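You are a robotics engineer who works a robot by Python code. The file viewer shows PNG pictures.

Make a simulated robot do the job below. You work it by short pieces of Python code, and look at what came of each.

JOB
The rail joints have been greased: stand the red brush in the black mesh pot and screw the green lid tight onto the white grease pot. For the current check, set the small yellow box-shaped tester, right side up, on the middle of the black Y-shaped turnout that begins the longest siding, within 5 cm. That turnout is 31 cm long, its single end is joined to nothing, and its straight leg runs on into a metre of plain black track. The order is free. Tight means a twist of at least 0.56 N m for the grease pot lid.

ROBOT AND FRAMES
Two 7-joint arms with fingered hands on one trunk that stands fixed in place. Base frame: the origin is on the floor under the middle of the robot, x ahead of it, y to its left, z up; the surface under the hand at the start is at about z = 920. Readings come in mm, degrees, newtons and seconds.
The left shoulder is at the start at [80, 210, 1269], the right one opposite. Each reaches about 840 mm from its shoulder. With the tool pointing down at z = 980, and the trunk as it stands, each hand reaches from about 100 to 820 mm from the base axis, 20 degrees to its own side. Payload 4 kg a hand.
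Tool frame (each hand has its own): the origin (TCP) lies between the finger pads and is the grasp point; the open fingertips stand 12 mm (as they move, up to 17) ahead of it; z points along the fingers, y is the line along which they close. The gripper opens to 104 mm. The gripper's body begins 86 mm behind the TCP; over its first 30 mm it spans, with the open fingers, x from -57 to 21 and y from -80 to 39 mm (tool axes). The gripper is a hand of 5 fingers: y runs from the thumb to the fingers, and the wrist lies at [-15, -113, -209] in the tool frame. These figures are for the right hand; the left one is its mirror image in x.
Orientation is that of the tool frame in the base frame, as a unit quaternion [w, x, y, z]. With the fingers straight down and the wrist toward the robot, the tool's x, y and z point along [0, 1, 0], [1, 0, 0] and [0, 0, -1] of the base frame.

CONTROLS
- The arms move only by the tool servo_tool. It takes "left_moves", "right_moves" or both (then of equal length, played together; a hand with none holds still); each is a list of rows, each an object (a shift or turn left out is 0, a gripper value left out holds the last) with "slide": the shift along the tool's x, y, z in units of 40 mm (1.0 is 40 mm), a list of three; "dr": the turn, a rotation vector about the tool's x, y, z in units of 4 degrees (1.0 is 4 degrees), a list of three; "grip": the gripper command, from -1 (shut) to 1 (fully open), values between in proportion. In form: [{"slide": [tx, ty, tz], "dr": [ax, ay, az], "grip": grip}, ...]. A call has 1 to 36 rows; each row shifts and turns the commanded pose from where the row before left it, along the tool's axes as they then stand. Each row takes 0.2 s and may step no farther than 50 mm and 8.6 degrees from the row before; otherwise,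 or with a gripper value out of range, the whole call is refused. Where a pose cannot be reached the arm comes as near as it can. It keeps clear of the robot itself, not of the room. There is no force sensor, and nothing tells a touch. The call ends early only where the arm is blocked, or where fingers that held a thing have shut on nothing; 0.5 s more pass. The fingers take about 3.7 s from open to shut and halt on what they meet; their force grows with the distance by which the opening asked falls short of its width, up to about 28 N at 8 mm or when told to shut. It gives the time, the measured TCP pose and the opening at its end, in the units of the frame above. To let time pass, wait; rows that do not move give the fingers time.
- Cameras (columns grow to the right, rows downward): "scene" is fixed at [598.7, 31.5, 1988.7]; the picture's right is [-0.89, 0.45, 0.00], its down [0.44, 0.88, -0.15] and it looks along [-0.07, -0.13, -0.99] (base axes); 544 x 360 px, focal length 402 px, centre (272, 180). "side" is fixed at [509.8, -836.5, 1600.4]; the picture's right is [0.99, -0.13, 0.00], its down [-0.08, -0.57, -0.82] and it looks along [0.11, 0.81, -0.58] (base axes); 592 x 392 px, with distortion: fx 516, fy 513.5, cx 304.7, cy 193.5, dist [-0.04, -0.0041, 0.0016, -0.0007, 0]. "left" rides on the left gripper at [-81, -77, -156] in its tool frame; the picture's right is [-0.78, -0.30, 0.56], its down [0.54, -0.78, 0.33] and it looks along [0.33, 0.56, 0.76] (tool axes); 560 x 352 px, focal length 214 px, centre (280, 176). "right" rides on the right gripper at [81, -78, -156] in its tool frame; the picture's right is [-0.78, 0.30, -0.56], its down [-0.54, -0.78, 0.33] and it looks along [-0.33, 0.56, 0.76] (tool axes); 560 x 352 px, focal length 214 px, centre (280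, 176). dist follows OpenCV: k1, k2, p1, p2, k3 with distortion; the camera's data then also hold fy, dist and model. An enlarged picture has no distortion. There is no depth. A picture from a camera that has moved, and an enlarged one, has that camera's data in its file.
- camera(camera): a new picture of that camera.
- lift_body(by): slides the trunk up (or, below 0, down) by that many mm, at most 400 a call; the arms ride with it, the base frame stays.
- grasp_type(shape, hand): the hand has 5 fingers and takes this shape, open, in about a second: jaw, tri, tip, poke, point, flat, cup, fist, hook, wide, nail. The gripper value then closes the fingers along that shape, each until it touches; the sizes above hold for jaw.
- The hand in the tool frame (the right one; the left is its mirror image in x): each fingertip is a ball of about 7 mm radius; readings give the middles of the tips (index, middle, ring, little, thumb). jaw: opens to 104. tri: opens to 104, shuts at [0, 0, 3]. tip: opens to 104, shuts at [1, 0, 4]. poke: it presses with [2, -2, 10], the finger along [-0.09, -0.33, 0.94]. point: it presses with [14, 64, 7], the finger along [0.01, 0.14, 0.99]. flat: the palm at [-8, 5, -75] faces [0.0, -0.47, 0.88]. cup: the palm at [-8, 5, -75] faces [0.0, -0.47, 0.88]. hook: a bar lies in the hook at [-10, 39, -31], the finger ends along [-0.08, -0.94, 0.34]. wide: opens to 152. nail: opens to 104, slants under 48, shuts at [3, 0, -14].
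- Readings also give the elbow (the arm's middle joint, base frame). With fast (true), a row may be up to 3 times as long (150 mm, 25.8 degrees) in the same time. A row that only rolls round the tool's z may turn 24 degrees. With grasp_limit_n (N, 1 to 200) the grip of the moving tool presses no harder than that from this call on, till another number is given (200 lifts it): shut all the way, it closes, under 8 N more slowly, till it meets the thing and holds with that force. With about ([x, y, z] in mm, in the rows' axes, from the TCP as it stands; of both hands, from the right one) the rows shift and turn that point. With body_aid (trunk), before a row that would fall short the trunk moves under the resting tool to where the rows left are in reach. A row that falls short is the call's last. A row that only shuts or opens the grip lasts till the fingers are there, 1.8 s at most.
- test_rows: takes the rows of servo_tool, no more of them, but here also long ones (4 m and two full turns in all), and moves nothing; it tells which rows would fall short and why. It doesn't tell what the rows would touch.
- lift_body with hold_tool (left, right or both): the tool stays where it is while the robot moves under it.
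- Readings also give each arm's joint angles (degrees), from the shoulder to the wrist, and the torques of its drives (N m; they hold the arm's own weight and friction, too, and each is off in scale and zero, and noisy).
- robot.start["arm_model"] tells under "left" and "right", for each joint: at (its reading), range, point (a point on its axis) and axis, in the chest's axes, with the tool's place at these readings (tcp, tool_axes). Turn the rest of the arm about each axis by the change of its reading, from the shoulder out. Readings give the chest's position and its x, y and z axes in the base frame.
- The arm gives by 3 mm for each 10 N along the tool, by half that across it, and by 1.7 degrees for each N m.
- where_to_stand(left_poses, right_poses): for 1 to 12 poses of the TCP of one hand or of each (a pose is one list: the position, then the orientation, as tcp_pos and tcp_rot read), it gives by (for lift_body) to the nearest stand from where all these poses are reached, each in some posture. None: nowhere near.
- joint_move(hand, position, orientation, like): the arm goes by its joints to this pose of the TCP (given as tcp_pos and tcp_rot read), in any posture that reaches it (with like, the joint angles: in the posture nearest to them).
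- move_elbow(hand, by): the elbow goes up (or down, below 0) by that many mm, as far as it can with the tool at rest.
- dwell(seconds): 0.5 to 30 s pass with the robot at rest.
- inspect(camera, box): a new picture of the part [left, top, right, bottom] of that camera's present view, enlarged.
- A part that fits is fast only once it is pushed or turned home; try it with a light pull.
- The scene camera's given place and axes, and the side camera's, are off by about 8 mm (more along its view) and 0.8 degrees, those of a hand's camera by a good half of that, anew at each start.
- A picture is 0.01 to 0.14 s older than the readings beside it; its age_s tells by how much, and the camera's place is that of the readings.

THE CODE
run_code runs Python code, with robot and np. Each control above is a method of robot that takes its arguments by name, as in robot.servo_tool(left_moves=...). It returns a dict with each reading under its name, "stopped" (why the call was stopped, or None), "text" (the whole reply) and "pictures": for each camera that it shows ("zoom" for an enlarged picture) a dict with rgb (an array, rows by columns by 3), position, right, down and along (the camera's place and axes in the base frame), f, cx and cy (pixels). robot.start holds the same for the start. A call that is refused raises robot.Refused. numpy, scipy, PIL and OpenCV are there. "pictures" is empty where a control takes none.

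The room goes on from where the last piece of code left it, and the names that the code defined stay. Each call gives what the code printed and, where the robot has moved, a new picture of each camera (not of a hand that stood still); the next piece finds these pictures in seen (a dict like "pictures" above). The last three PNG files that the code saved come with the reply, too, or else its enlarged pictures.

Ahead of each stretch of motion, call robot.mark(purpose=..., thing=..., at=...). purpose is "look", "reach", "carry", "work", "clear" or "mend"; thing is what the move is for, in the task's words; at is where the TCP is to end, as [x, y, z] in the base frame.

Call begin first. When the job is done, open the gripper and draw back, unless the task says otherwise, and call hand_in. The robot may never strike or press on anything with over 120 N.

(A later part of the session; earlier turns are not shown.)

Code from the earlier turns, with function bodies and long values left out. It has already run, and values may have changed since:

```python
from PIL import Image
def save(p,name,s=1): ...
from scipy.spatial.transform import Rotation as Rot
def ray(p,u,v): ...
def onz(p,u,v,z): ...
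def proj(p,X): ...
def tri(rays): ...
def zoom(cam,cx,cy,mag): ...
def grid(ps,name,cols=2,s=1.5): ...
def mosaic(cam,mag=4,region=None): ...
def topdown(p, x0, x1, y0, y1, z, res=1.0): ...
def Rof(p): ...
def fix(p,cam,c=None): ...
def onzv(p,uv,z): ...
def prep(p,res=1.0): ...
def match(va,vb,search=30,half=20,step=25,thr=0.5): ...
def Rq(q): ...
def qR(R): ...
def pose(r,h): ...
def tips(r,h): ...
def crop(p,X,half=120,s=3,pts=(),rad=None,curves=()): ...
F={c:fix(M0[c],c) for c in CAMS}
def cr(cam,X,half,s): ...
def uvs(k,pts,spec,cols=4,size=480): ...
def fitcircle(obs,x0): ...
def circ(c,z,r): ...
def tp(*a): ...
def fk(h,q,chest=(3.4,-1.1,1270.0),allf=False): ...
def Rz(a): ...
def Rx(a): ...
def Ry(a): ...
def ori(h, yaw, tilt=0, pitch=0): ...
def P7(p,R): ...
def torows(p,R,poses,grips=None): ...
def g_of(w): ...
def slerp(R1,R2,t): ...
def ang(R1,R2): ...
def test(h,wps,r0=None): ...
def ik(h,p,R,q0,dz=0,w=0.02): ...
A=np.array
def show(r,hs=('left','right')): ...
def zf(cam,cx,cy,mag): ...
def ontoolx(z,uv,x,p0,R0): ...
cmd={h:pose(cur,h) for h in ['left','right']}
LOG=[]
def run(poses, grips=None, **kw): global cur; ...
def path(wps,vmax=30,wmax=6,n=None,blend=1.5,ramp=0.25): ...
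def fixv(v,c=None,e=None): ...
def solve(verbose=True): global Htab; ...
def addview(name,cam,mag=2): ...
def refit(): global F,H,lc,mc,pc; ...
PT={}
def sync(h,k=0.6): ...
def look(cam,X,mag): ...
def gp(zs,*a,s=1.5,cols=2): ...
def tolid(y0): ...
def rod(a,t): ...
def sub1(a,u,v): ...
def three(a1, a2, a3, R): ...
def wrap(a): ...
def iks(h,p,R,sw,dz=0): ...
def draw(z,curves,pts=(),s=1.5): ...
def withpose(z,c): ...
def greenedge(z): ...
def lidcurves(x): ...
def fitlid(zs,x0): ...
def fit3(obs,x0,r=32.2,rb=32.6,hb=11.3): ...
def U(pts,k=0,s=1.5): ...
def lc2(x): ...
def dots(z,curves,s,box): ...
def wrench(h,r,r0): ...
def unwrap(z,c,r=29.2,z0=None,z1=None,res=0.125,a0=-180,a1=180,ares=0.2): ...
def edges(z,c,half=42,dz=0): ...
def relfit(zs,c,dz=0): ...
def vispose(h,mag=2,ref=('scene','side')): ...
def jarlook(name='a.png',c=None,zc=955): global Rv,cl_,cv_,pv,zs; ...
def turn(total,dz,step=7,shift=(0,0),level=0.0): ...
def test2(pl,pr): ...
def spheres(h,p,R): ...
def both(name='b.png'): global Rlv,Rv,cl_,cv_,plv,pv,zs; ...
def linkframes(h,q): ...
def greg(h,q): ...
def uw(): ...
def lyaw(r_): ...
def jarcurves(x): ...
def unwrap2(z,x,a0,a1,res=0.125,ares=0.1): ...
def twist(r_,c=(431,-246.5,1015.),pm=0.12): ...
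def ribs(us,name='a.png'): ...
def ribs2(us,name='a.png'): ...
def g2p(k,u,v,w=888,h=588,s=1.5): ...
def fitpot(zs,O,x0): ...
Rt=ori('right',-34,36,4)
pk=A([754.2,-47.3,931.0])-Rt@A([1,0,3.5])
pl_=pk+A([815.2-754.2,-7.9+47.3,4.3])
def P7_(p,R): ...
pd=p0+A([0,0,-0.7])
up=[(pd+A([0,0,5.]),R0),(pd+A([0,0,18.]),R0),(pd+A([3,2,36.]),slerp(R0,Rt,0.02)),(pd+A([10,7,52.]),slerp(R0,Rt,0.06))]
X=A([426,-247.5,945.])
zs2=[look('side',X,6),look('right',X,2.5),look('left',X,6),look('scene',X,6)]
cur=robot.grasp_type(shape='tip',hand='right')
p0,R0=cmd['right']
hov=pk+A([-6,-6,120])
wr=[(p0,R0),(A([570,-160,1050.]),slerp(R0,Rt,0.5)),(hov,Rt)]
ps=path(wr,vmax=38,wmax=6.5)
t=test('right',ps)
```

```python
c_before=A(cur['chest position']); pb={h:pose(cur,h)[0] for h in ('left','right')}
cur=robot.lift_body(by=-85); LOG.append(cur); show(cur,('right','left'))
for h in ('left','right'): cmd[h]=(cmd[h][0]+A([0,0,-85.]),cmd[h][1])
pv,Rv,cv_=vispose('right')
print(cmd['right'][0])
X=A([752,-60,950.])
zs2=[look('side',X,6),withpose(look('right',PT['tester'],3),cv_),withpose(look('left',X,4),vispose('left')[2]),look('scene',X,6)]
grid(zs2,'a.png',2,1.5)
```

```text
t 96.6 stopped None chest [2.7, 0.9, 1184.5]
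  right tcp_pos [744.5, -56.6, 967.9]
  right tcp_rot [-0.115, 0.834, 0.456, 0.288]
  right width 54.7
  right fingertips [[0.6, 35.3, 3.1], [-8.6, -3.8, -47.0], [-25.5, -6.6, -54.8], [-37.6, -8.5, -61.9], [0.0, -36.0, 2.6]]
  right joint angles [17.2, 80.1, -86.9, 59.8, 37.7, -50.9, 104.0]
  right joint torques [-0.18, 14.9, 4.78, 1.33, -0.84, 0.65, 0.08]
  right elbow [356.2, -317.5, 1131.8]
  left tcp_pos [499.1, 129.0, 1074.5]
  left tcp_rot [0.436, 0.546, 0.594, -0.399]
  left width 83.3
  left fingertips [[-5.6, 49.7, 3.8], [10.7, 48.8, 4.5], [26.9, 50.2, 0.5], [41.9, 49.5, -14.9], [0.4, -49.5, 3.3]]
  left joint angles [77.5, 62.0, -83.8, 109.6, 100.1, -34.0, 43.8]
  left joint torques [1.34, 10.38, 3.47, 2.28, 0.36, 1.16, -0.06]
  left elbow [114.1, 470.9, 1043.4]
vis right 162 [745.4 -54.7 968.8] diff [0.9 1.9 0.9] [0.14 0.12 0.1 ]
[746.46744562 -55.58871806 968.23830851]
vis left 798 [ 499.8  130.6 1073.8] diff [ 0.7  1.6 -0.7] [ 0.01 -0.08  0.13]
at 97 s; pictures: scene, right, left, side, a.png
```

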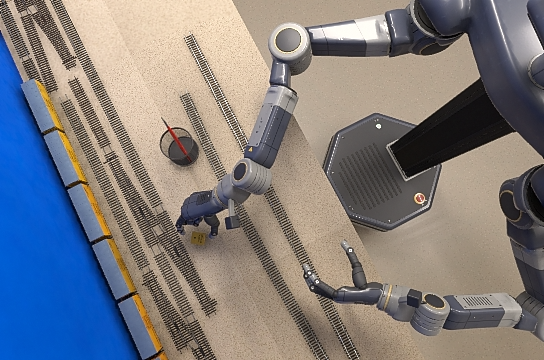

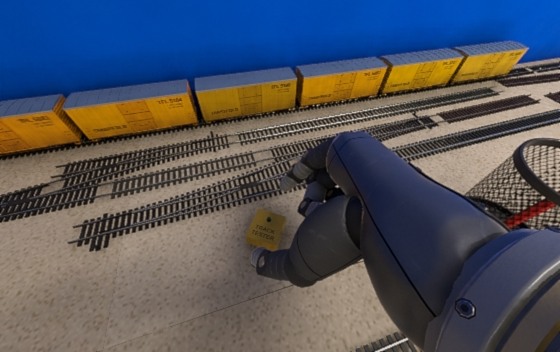

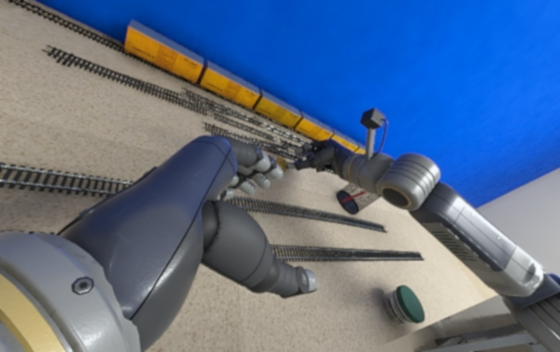

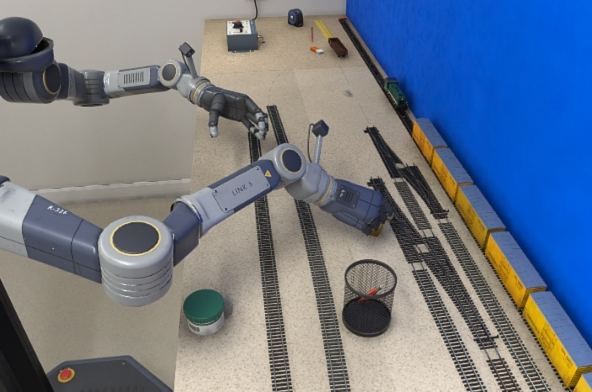

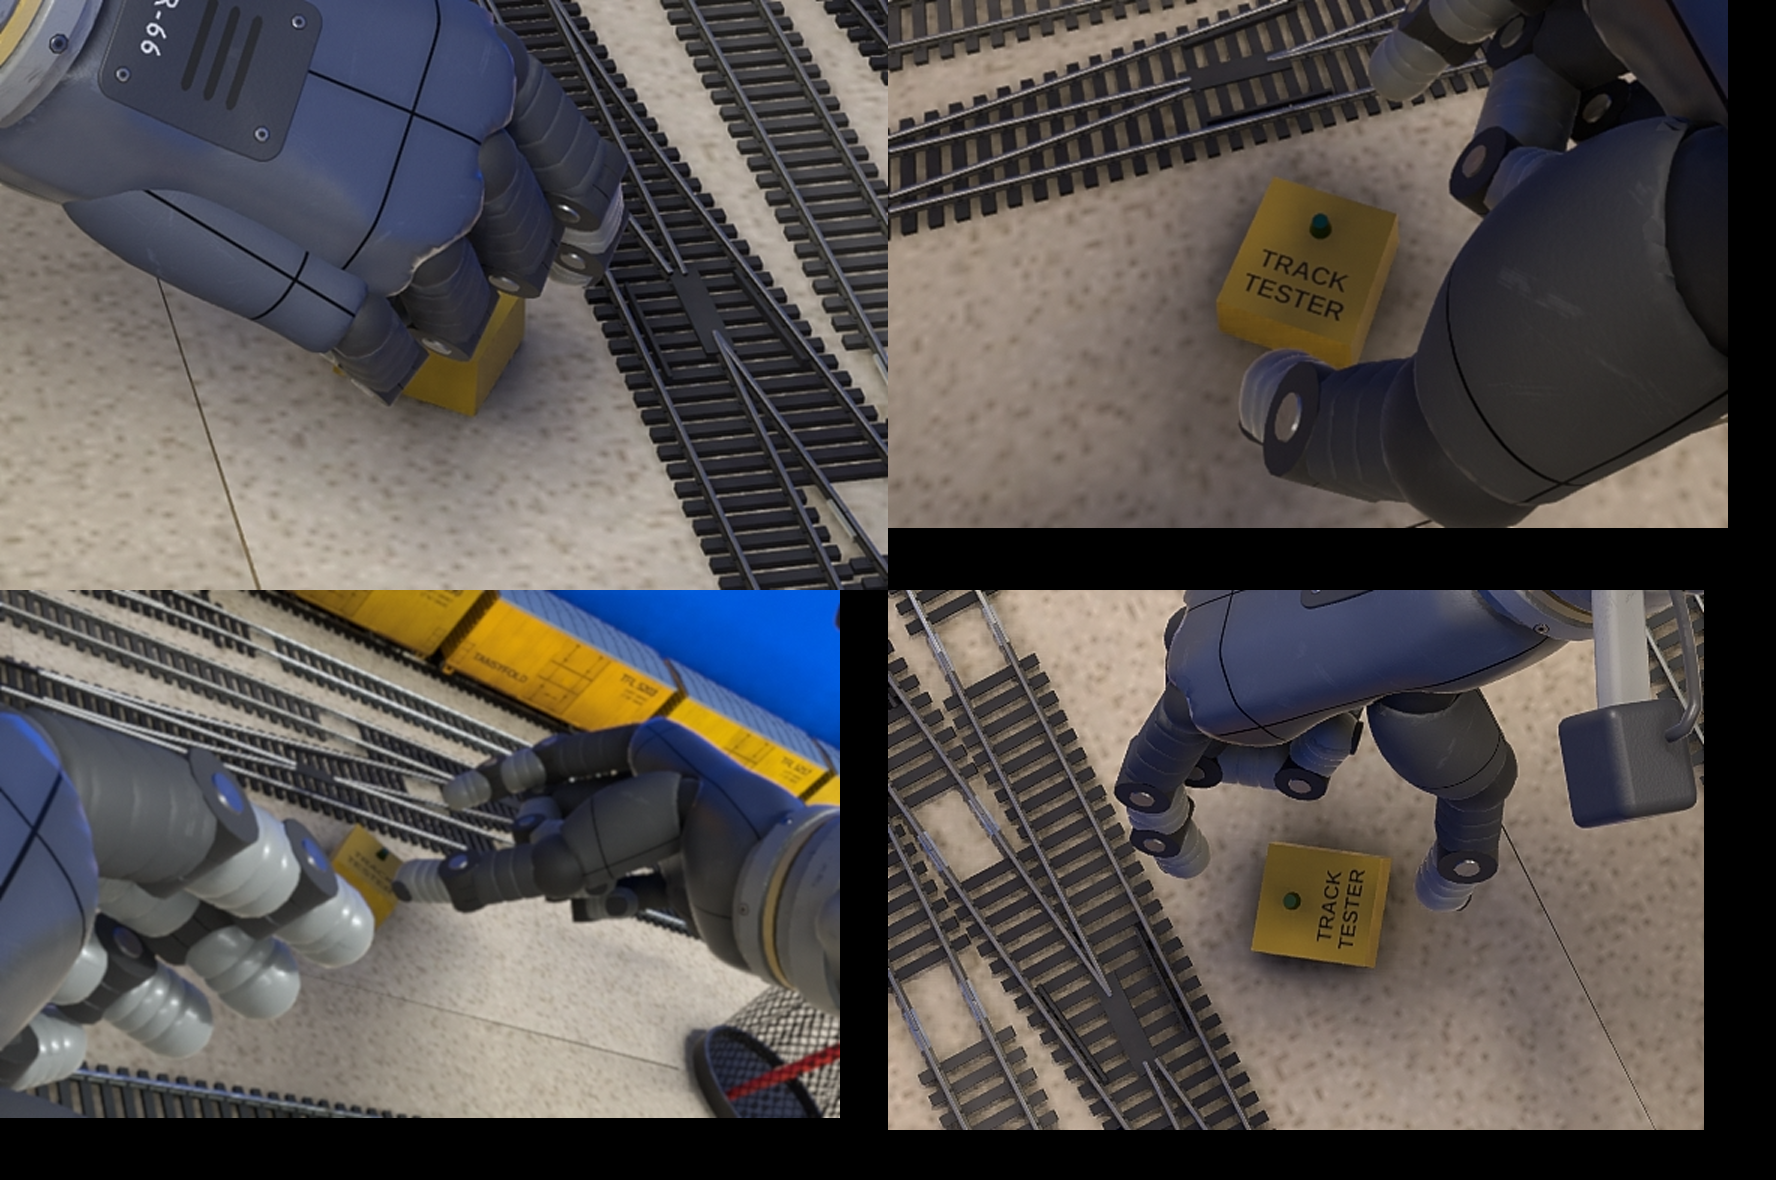

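```python
cs=[gp(zs2,(1,a),(3,b)) for a,b in [((1275,178),(1252,950)),((1398,213),(1268,842)),((1355,343),(1381,858)),((1217,299),(1366,966))]]
print(cs)
tp_=pv+A(cur['right_fingertips'])@Rv.T; print(np.round(tp_,1))
X=pv+Rv@A([-40,10,-45.])
cl_=vispose('left')[2]
zs3=[look('side',X,8),withpose(look('left',X,8),cl_)]
grid([draw(z,[],list(tp_)) for z in zs3],'a.png',2,1)
```

```text
[(array([776.04141601, -44.07716746, 936.04275781]), [0.3039448468726009, 0.30394484687260626]), (array([758.74798498, -69.21739259, 937.17834796]), [0.04296920619156355, 0.04296920619166421]), (array([731.80235702, -50.86714739, 938.58145705]), [0.5082780243001368, 0.5082780243001122]), (array([748.87626729, -25.31203674, 938.73213576]), [0.4718190497620106, 0.47181904976203914])]
[[ 776.   -72.5  969.1]
 [ 721.1  -80.1 1001.5]
 [ 708.8  -93.8  997.7]
 [ 699.5 -104.4  996.2]
 [ 716.5  -33.5  964.3]]
vis left 794 [ 499.8  130.6 1073.8] diff [ 0.7  1.6 -0.7] [ 0.01 -0.08  0.13]
at 97 s; pictures: a.png
```

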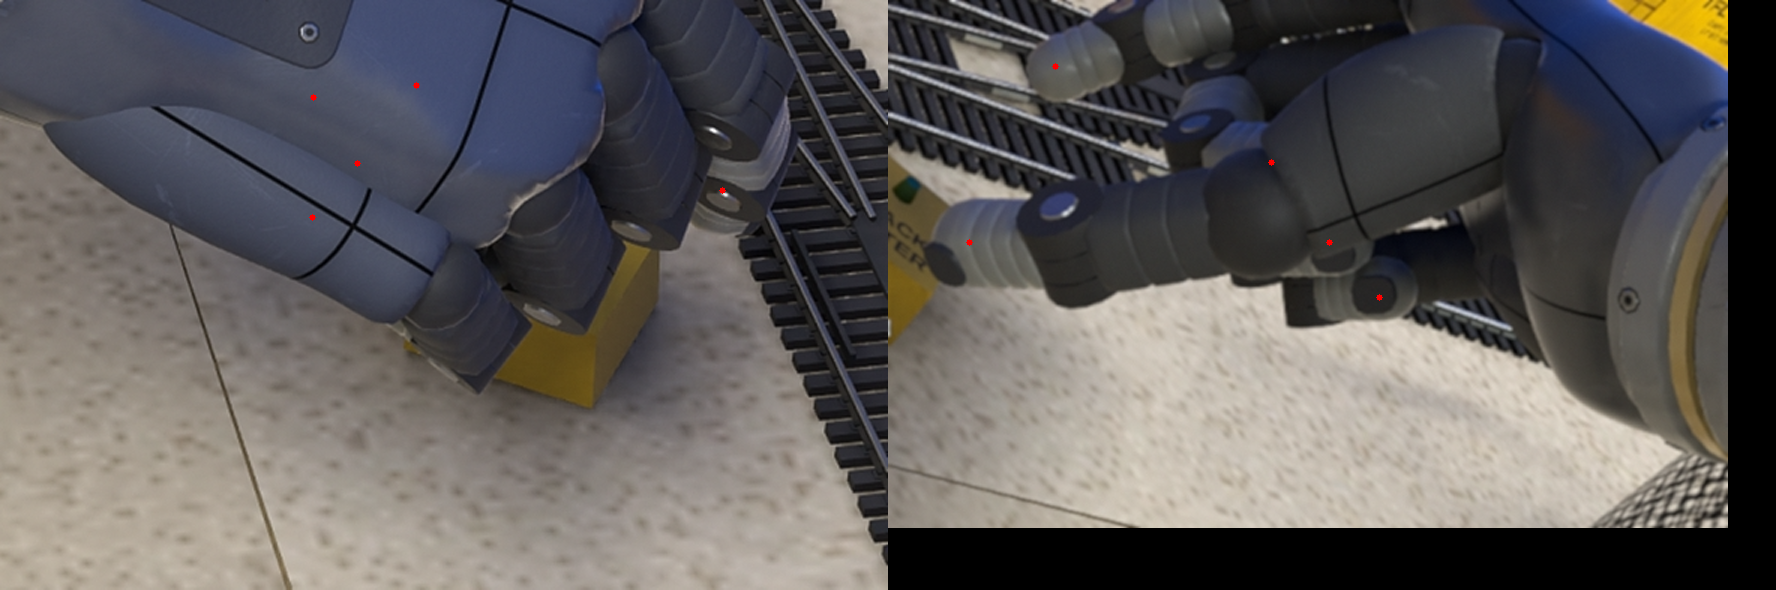

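```python
for a,b in [((440,378),(1290,325)),((480,392),(1290,325)),((400,335),(1290,325))]:
    X,e=gp(zs3,(0,a),(1,b)); print(np.round(X,1),np.round(e,1),np.round(Rv.T@(X-pv),1))
Rt2=ori('right',-34.2,38.5,2)
for k in ([-50,20,-30],[-46,5,-36],[-35,25,-22]): print(k,np.round((Rt2@A(k))[2],1))
off=0.6*(cmd['right'][0]-pv); print(off)
pk=A([753.9,-47.4,930.8])-Rt2@A([0.4,0,3.0])+off; pl_=pk+A([815.2-753.9,-7.9+47.4,4.3])
p0,R0=cmd['right']
ps=path([(p0,R0),(pk+A([0,0,14.]),Rt2),(pk,Rt2)],vmax=8,wmax=3)
print(len(ps),pk,[np.round(p,1) for p,_ in ps])
print(test('right',ps+[(pk+A([0,0,25]),Rt2),(pl_+A([0,0,20]),Rt2),(pl_,Rt2),(pl_+A([4,0,0]),Rt2)]))
print([np.round(q) for q,_,_ in iks('right',pl_,Rt2,80,-85)])
```

```text
[ 718.7 -114.7  969.6] [0.8 0.8] [-52.3  11.4 -38. ]
[ 723.3 -118.4  968. ] [2.3 2.3] [-53.9  17.1 -36.7]
[ 713.5 -108.4  973.6] [0.8 0.8] [-47.8   3.7 -40.3]
[-50, 20, -30] -6.9
[-46, 5, -36] -0.3
[-35, 25, -22] -3.7
[ 0.64520378 -0.52878486 -0.35821857]
7 [753.25895021 -49.69113483 932.5393215 ] [array([747.1, -55.1, 966.4]), array([748.8, -53.6, 960.9]), array([750.8, -51.8, 954.3]), array([752.4, -50.4, 947.5]), array([753.2, -49.7, 940.5]), array([753.3, -49.7, 934.6]), array([753.3, -49.7, 932.5])]
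every row is in reach
[array([ -5.,  79., -82.,  19.,  49., -35.,  88.]), array([  -5.,   79.,  -82.,   19., -131.,   35.,  -92.])]
at 97 s; pictures: scene, side
```

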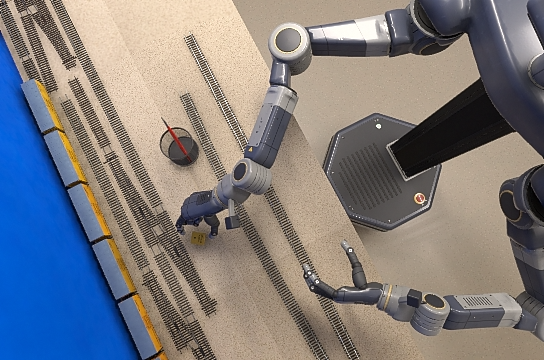

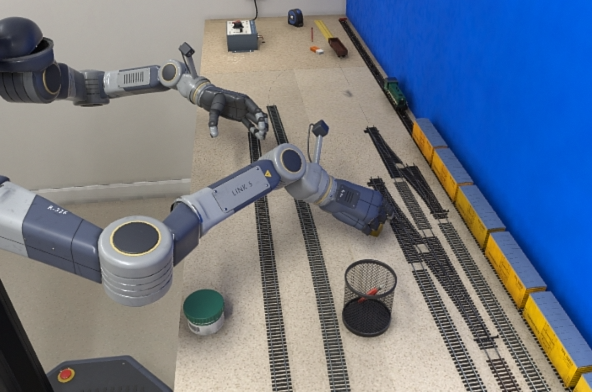

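```python
robot.mark(purpose='reach',thing='small yellow box-shaped tester',at=[float(round(v)) for v in pk])
run({'right':ps},{'right':g_of(48)})
pv,Rv,cv_=vispose('right')
tp_=pv+A(cur['right_fingertips'])@Rv.T; print(np.round(tp_[[0,4]],1),np.round(tp_[[0,4]].mean(0),1))
X=A([754,-47.4,931.])
zs2=[look('side',X,6),withpose(look('right',X,3),cv_),withpose(look('left',X,7),cl_),look('scene',X,8)]
grid(zs2,'a.png',2,1.5)
```

```text
right rows 7 t 98.4 stopped None at [752.9 -51.5 934.1] err [-0.4 -1.8  1.6] [-0.34 -0.08  0.07] w 47.7
   tips [[0.3, 30.5, 4.5], [-8.8, -3.9, -46.7], [-25.5, -6.6, -54.8], [-35.9, -7.9, -62.0], [1.4, -32.2, 2.9]] 
   q [15.6, 75.5, -86.3, 55.2, 35.2, -45.4, 105.3] tq [-0.23, 14.73, 4.64, 2.05, -0.48, 0.47, -0.09] elbow [355.3, -309.5, 1108.8] chest [2.7, 0.9, 1184.5]
vis right 138 [752.6 -49.4 933.2] diff [-0.3  2.1 -0.9] [0.03 0.03 0.08]
[[779.6 -64.  931. ]
 [727.6 -29.  930.5]] [753.6 -46.5 930.8]
at 98 s; pictures: scene, right, side, a.png
```

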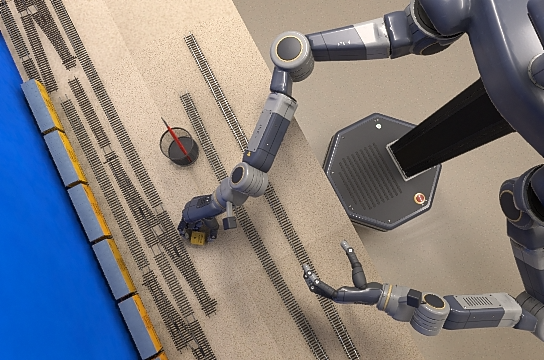

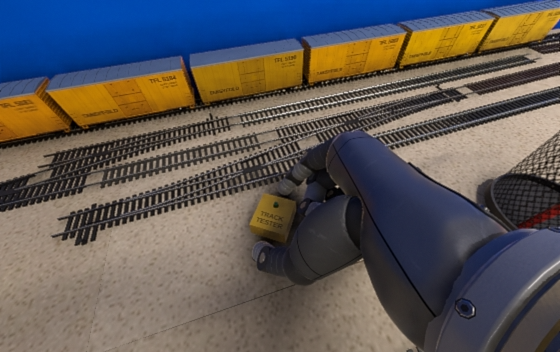

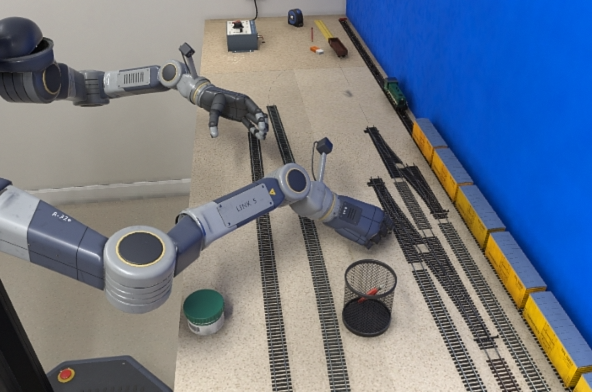

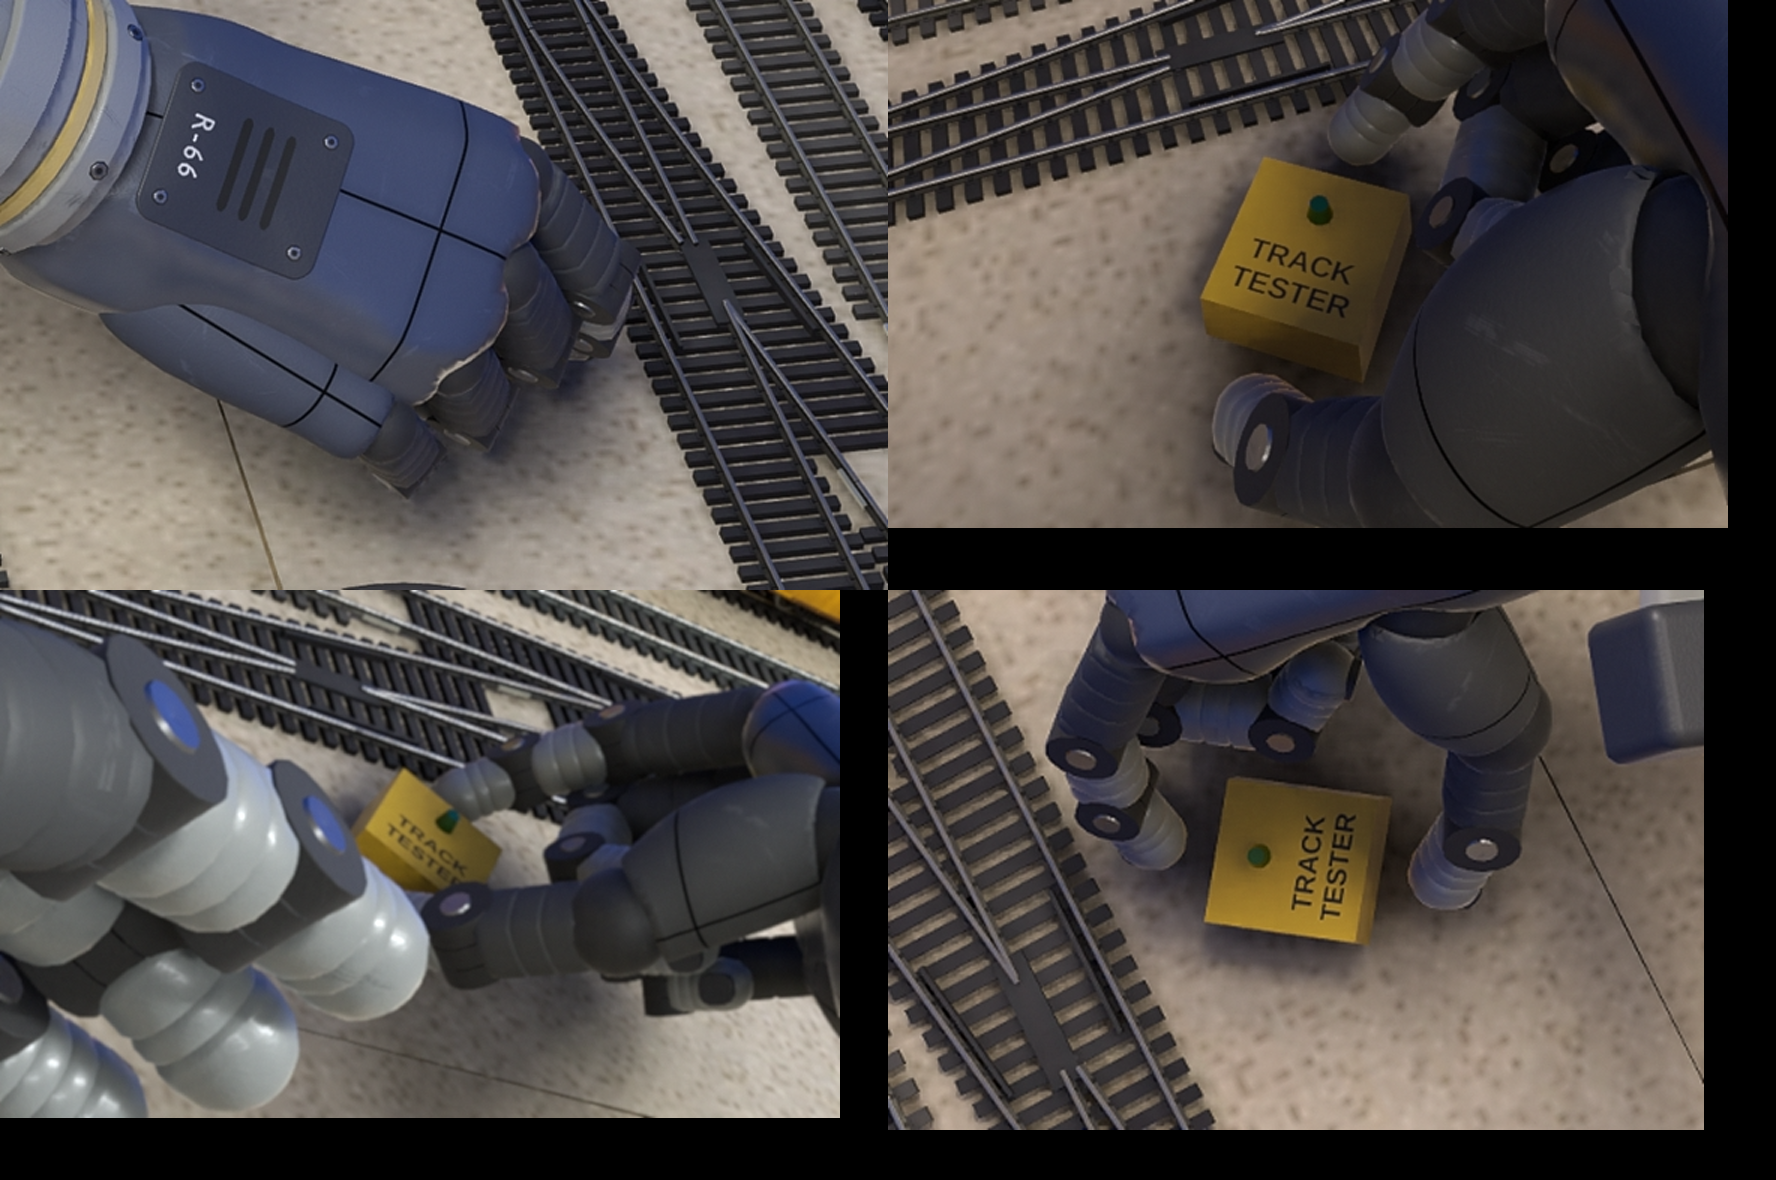

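```python
run({'right':[cmd['right']]},{'right':-1},grasp_limit_n=9)
zs2=[look('side',X,6),withpose(look('right',X,3),cv_),withpose(look('left',X,7),cl_),look('scene',X,8)]
grid(zs2,'a.png',2,1.5)
```

```text
right rows 1 t 100.1 stopped None at [753.2 -51.5 933.7] err [-0.1 -1.8  1.2] [-0.5  0.  -0. ] w 33.4
   tips [[-0.5, 22.0, 2.6], [-8.4, -2.2, -52.0], [-25.0, -6.5, -60.0], [-36.3, -8.0, -65.4], [0.8, -24.1, 2.9]] 
   q [15.6, 75.5, -86.3, 55.2, 35.2, -45.4, 105.3] tq [0.05, 14.85, 4.69, 2.19, -0.71, 0.39, 0.02] elbow [355.3, -309.5, 1108.8] chest [2.9, 0.9, 1184.5]
at 100 s; pictures: scene, right, side, a.png
```

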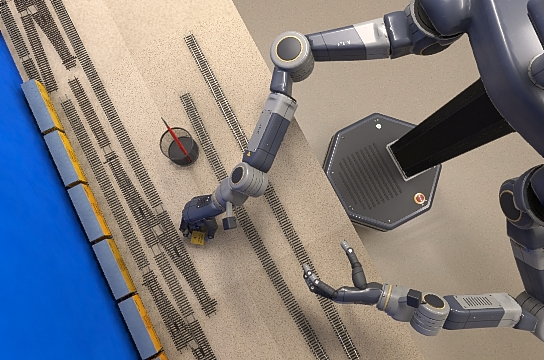

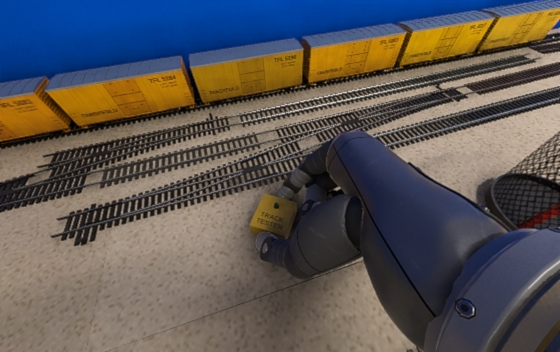

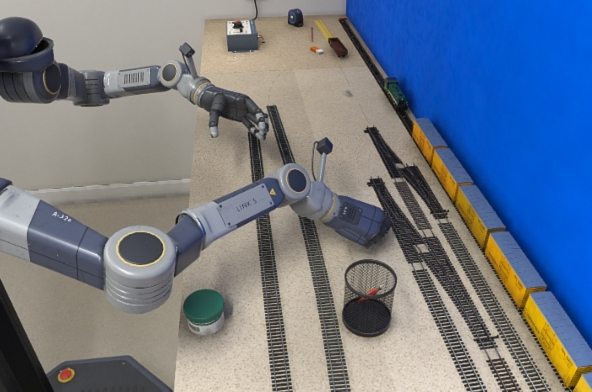

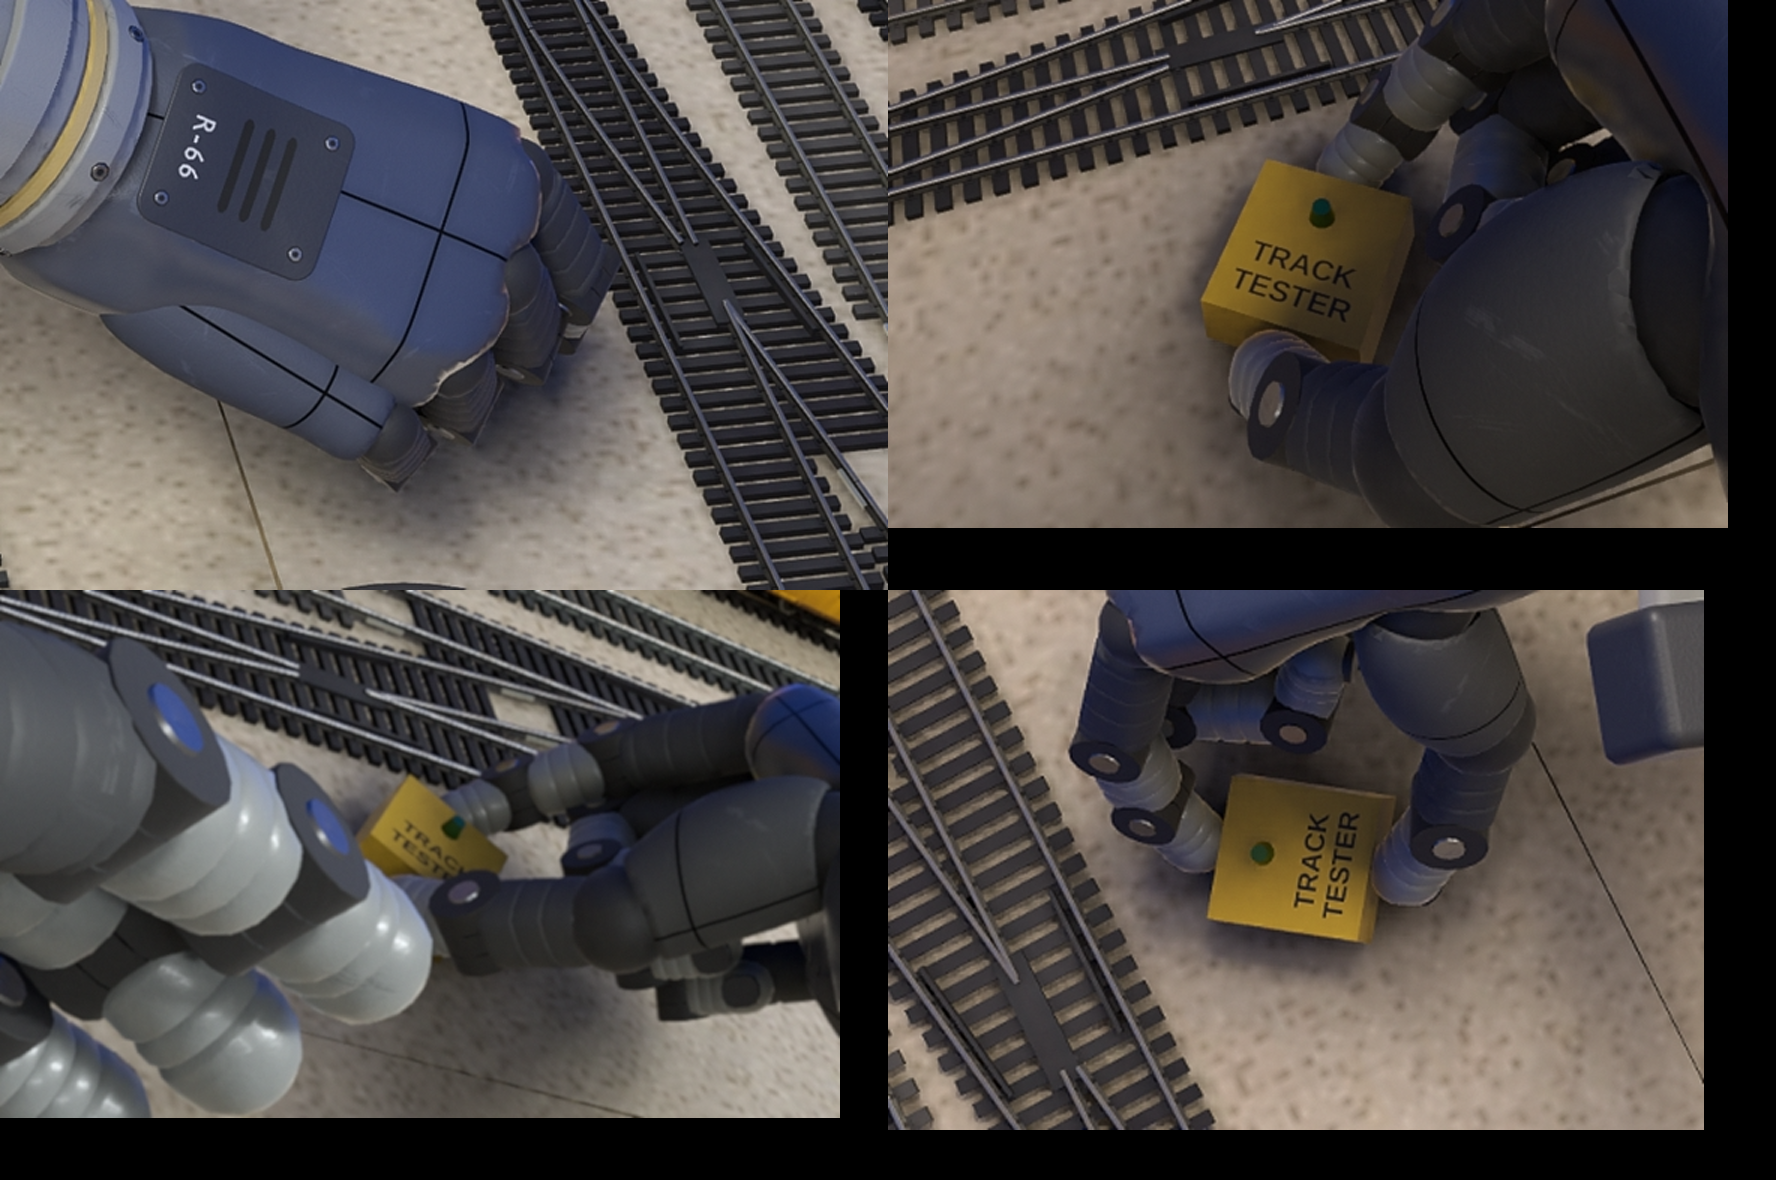

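```python
a=topdown(F['scene'],680,1000,-1300,520,924,1.0)
b=topdown(F['side'],680,1000,-1300,520,924,1.0)
a=np.asarray(a);b=np.asarray(b)
print(a.shape)
if a.shape[0]>a.shape[1]: a=np.rot90(a);b=np.rot90(b)
Image.fromarray(np.vstack([a,b]).astype(np.uint8)).save('a.png')
```

```text
(320, 1820, 3)
at 100 s; pictures: a.png
```

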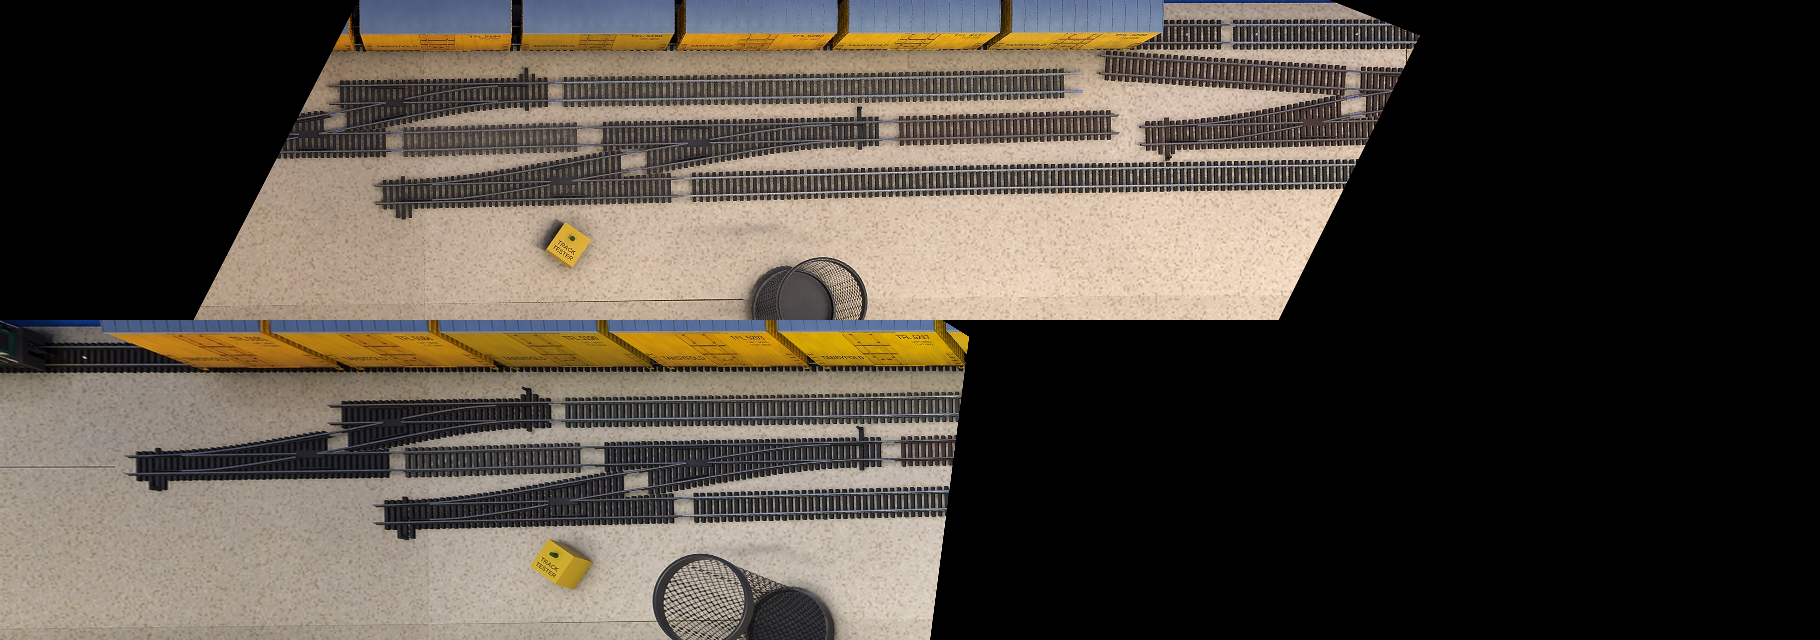

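```python
pv0,Rv0,_=vispose('right'); z_pick=zs2[1]; uv_pick=None
ztool0=zf('right',276,212,3)
p0,R0=cmd['right']
pl_=p0+A([815.2-753.5,-7.9+47.4,4.3])
ps=path([(p0,R0),(p0+A([2,1,22.]),R0),(pl_+A([-4,-2,22.]),R0),(pl_+A([0,0,7.]),R0)],vmax=13,wmax=3)
print([np.round(p,1) for p,_ in ps]); t=test('right',ps+[(pl_,R0)]); print(t)
if t.startswith('every'):
    robot.mark(purpose='carry',thing='small yellow box-shaped tester',at=[float(round(v)) for v in pl_])
    run({'right':ps})
    pv,Rv,cv_=vispose('right'); print(pv-pv0)
    X=A([815,-8,940.])
    zs2=[ztool0,withpose(zf('right',276,212,3),cv_),look('side',X,7),look('scene',X,8)]
    grid(zs2,'a.png',2,1.5)
```

```text
vis right 138 [752.6 -50.  932.8] diff [-0.6  1.5 -0.9] [0.03 0.04 0.09]
[array([753.5, -49.6, 935.1]), array([754.2, -49.2, 942.8]), array([759.7, -45.8, 952.5]), array([770.1, -39. , 955.7]), array([780.9, -31.9, 956.5]), array([791.7, -24.8, 957.3]), array([802.5, -17.8, 957.6]), array([811.9, -11.8, 953.5]), array([814.3, -10.5, 946.3]), array([815. , -10.2, 943.8])]
every row is in reach
right rows 10 t 102.6 stopped None at [814.9 -10.8 942.1] err [-0.1 -0.6 -1.7] [-0.52 -0.05  0.14] w 31.3
   tips [[0.4, 21.4, 3.2], [-8.8, -3.1, -55.1], [-24.8, -6.3, -61.6], [-37.2, -6.6, -68.4], [-0.1, -23.4, 3.3]] 
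   q [-3.5, 79.1, -80.6, 23.0, 46.7, -36.6, 89.7] tq [-0.08, 18.02, 2.02, 2.06, -0.56, 0.79, 0.02] elbow [375.0, -211.5, 1122.4] chest [3.2, 1.3, 1185.0]
vis right 30 [814.5  -9.8 942.9] diff [-0.4  1.   0.8] [0.11 0.1  0.17]
[61.8780756  40.17998295 10.17724022]
at 103 s; pictures: scene, right, side, a.png
```

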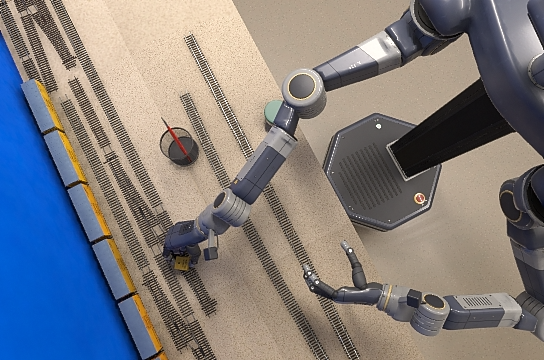

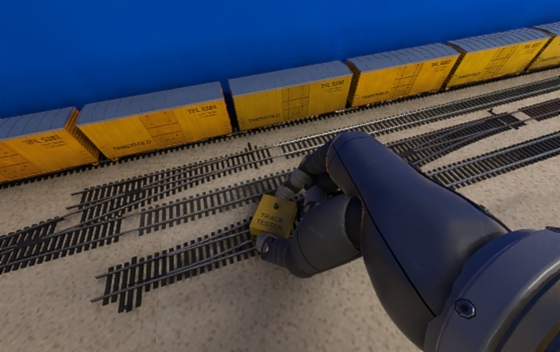

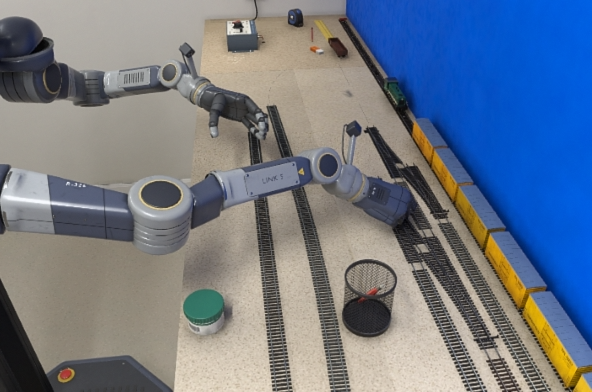

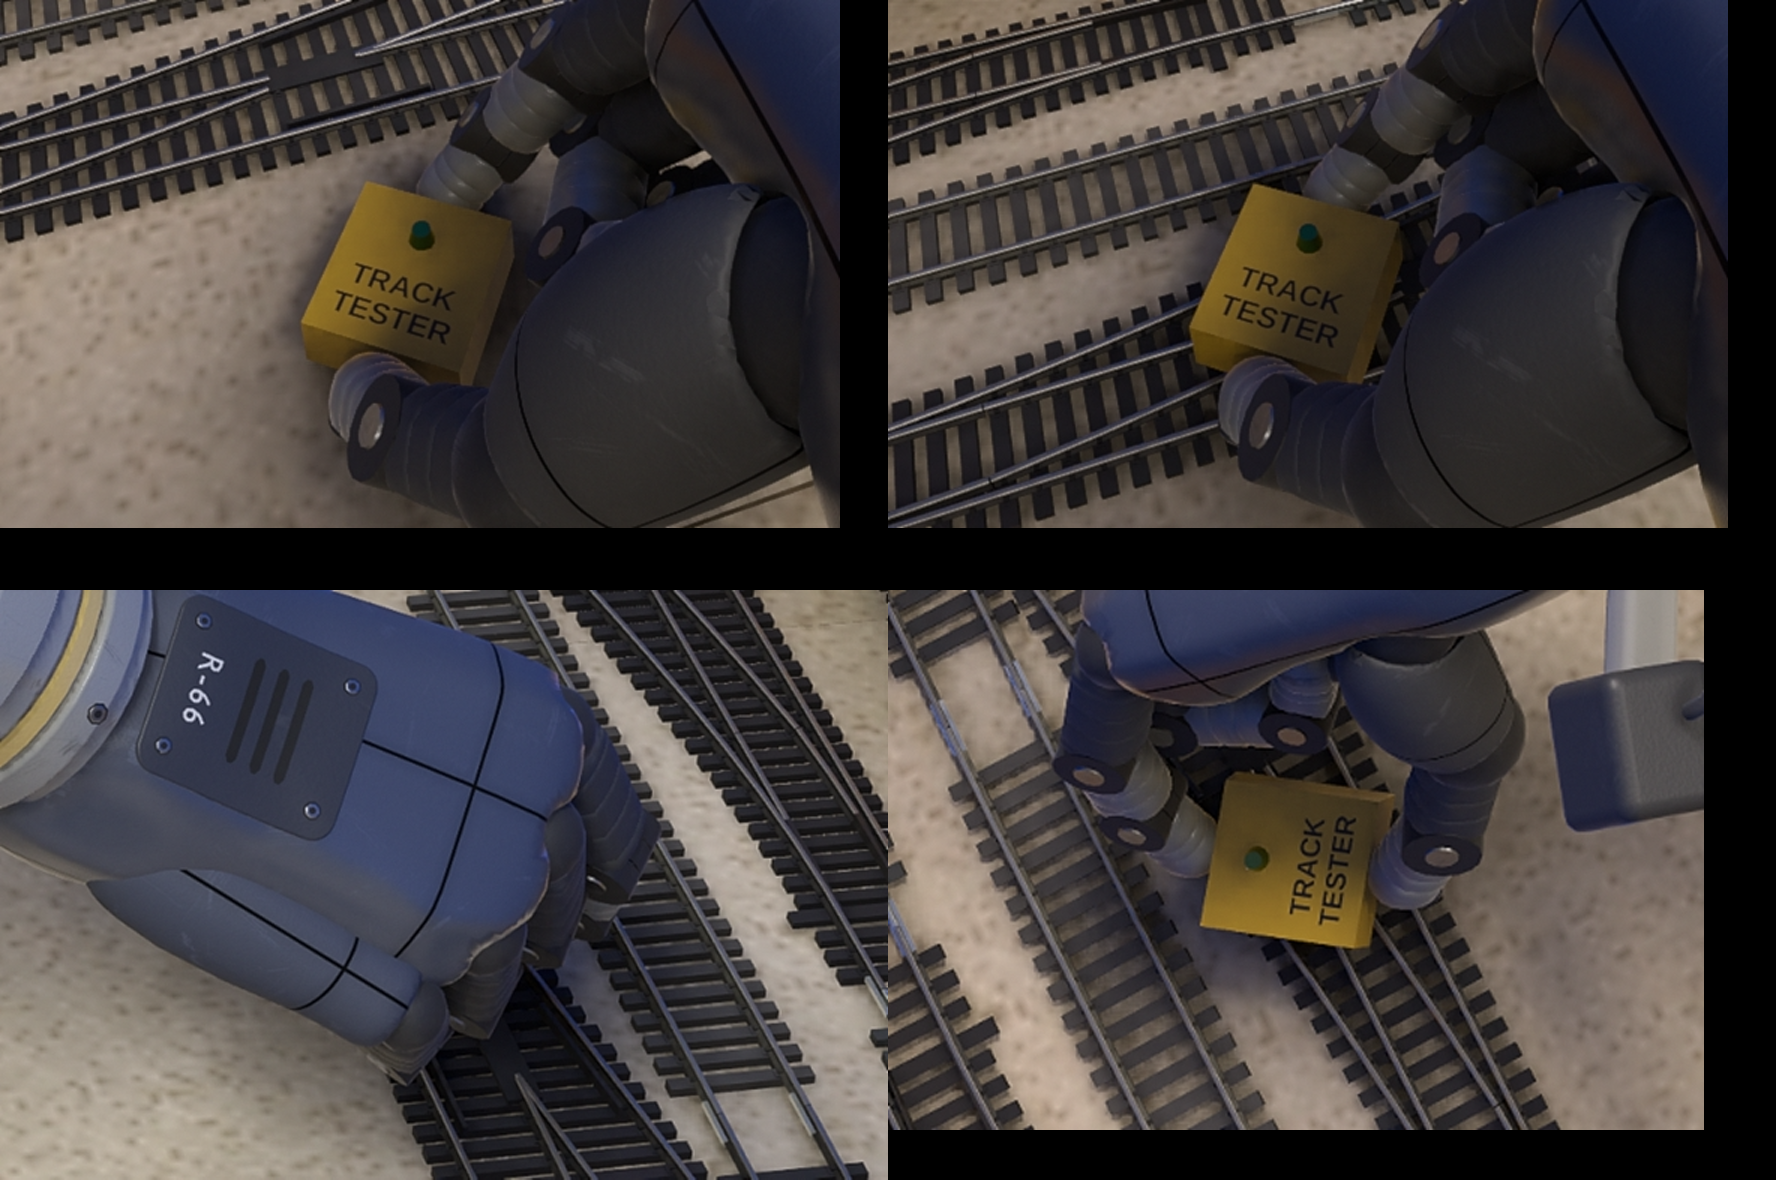

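```python
p0,R0=cmd['right']; zprev=zs2[1]; zsprev=zs2[2]
run({'right':[(p0+A([-0.3,-0.2,-z]),R0) for z in (2.8,4.9,6.1)]})
pv,Rv,cv_=vispose('right'); print(pv-pv0)
X=A([815,-8,940.])
zs2=[zprev,withpose(zf('right',276,212,3),cv_),withpose(look('left',A([815,-8,930.]),9),cl_),look('scene',X,8)]
grid(zs2,'a.png',2,1.5)
```

```text
right rows 3 t 103.5 stopped None at [814.4 -12.2 937.4] err [-0.3 -1.8 -0.3] [-0.52 -0.05  0.14] w 30.8
   tips [[0.4, 21.4, 3.2], [-8.8, -3.1, -55.1], [-24.8, -6.3, -61.6], [-37.2, -6.6, -68.4], [1.2, -23.4, 3.2]] 
   q [-3.6, 78.6, -80.6, 22.7, 46.3, -36.1, 90.0] tq [0.4, 17.2, 2.76, 2.09, -0.48, 0.77, -0.05] elbow [374.8, -209.4, 1123.5] chest [3.0, 1.2, 1185.0]
vis right 27 [814.1  -9.7 937.8] diff [-0.3  2.5  0.4] [0.17 0.12 0.13]
[61.49171386 40.22071681  5.07566117]
at 104 s; pictures: scene, right, side, a.png
```

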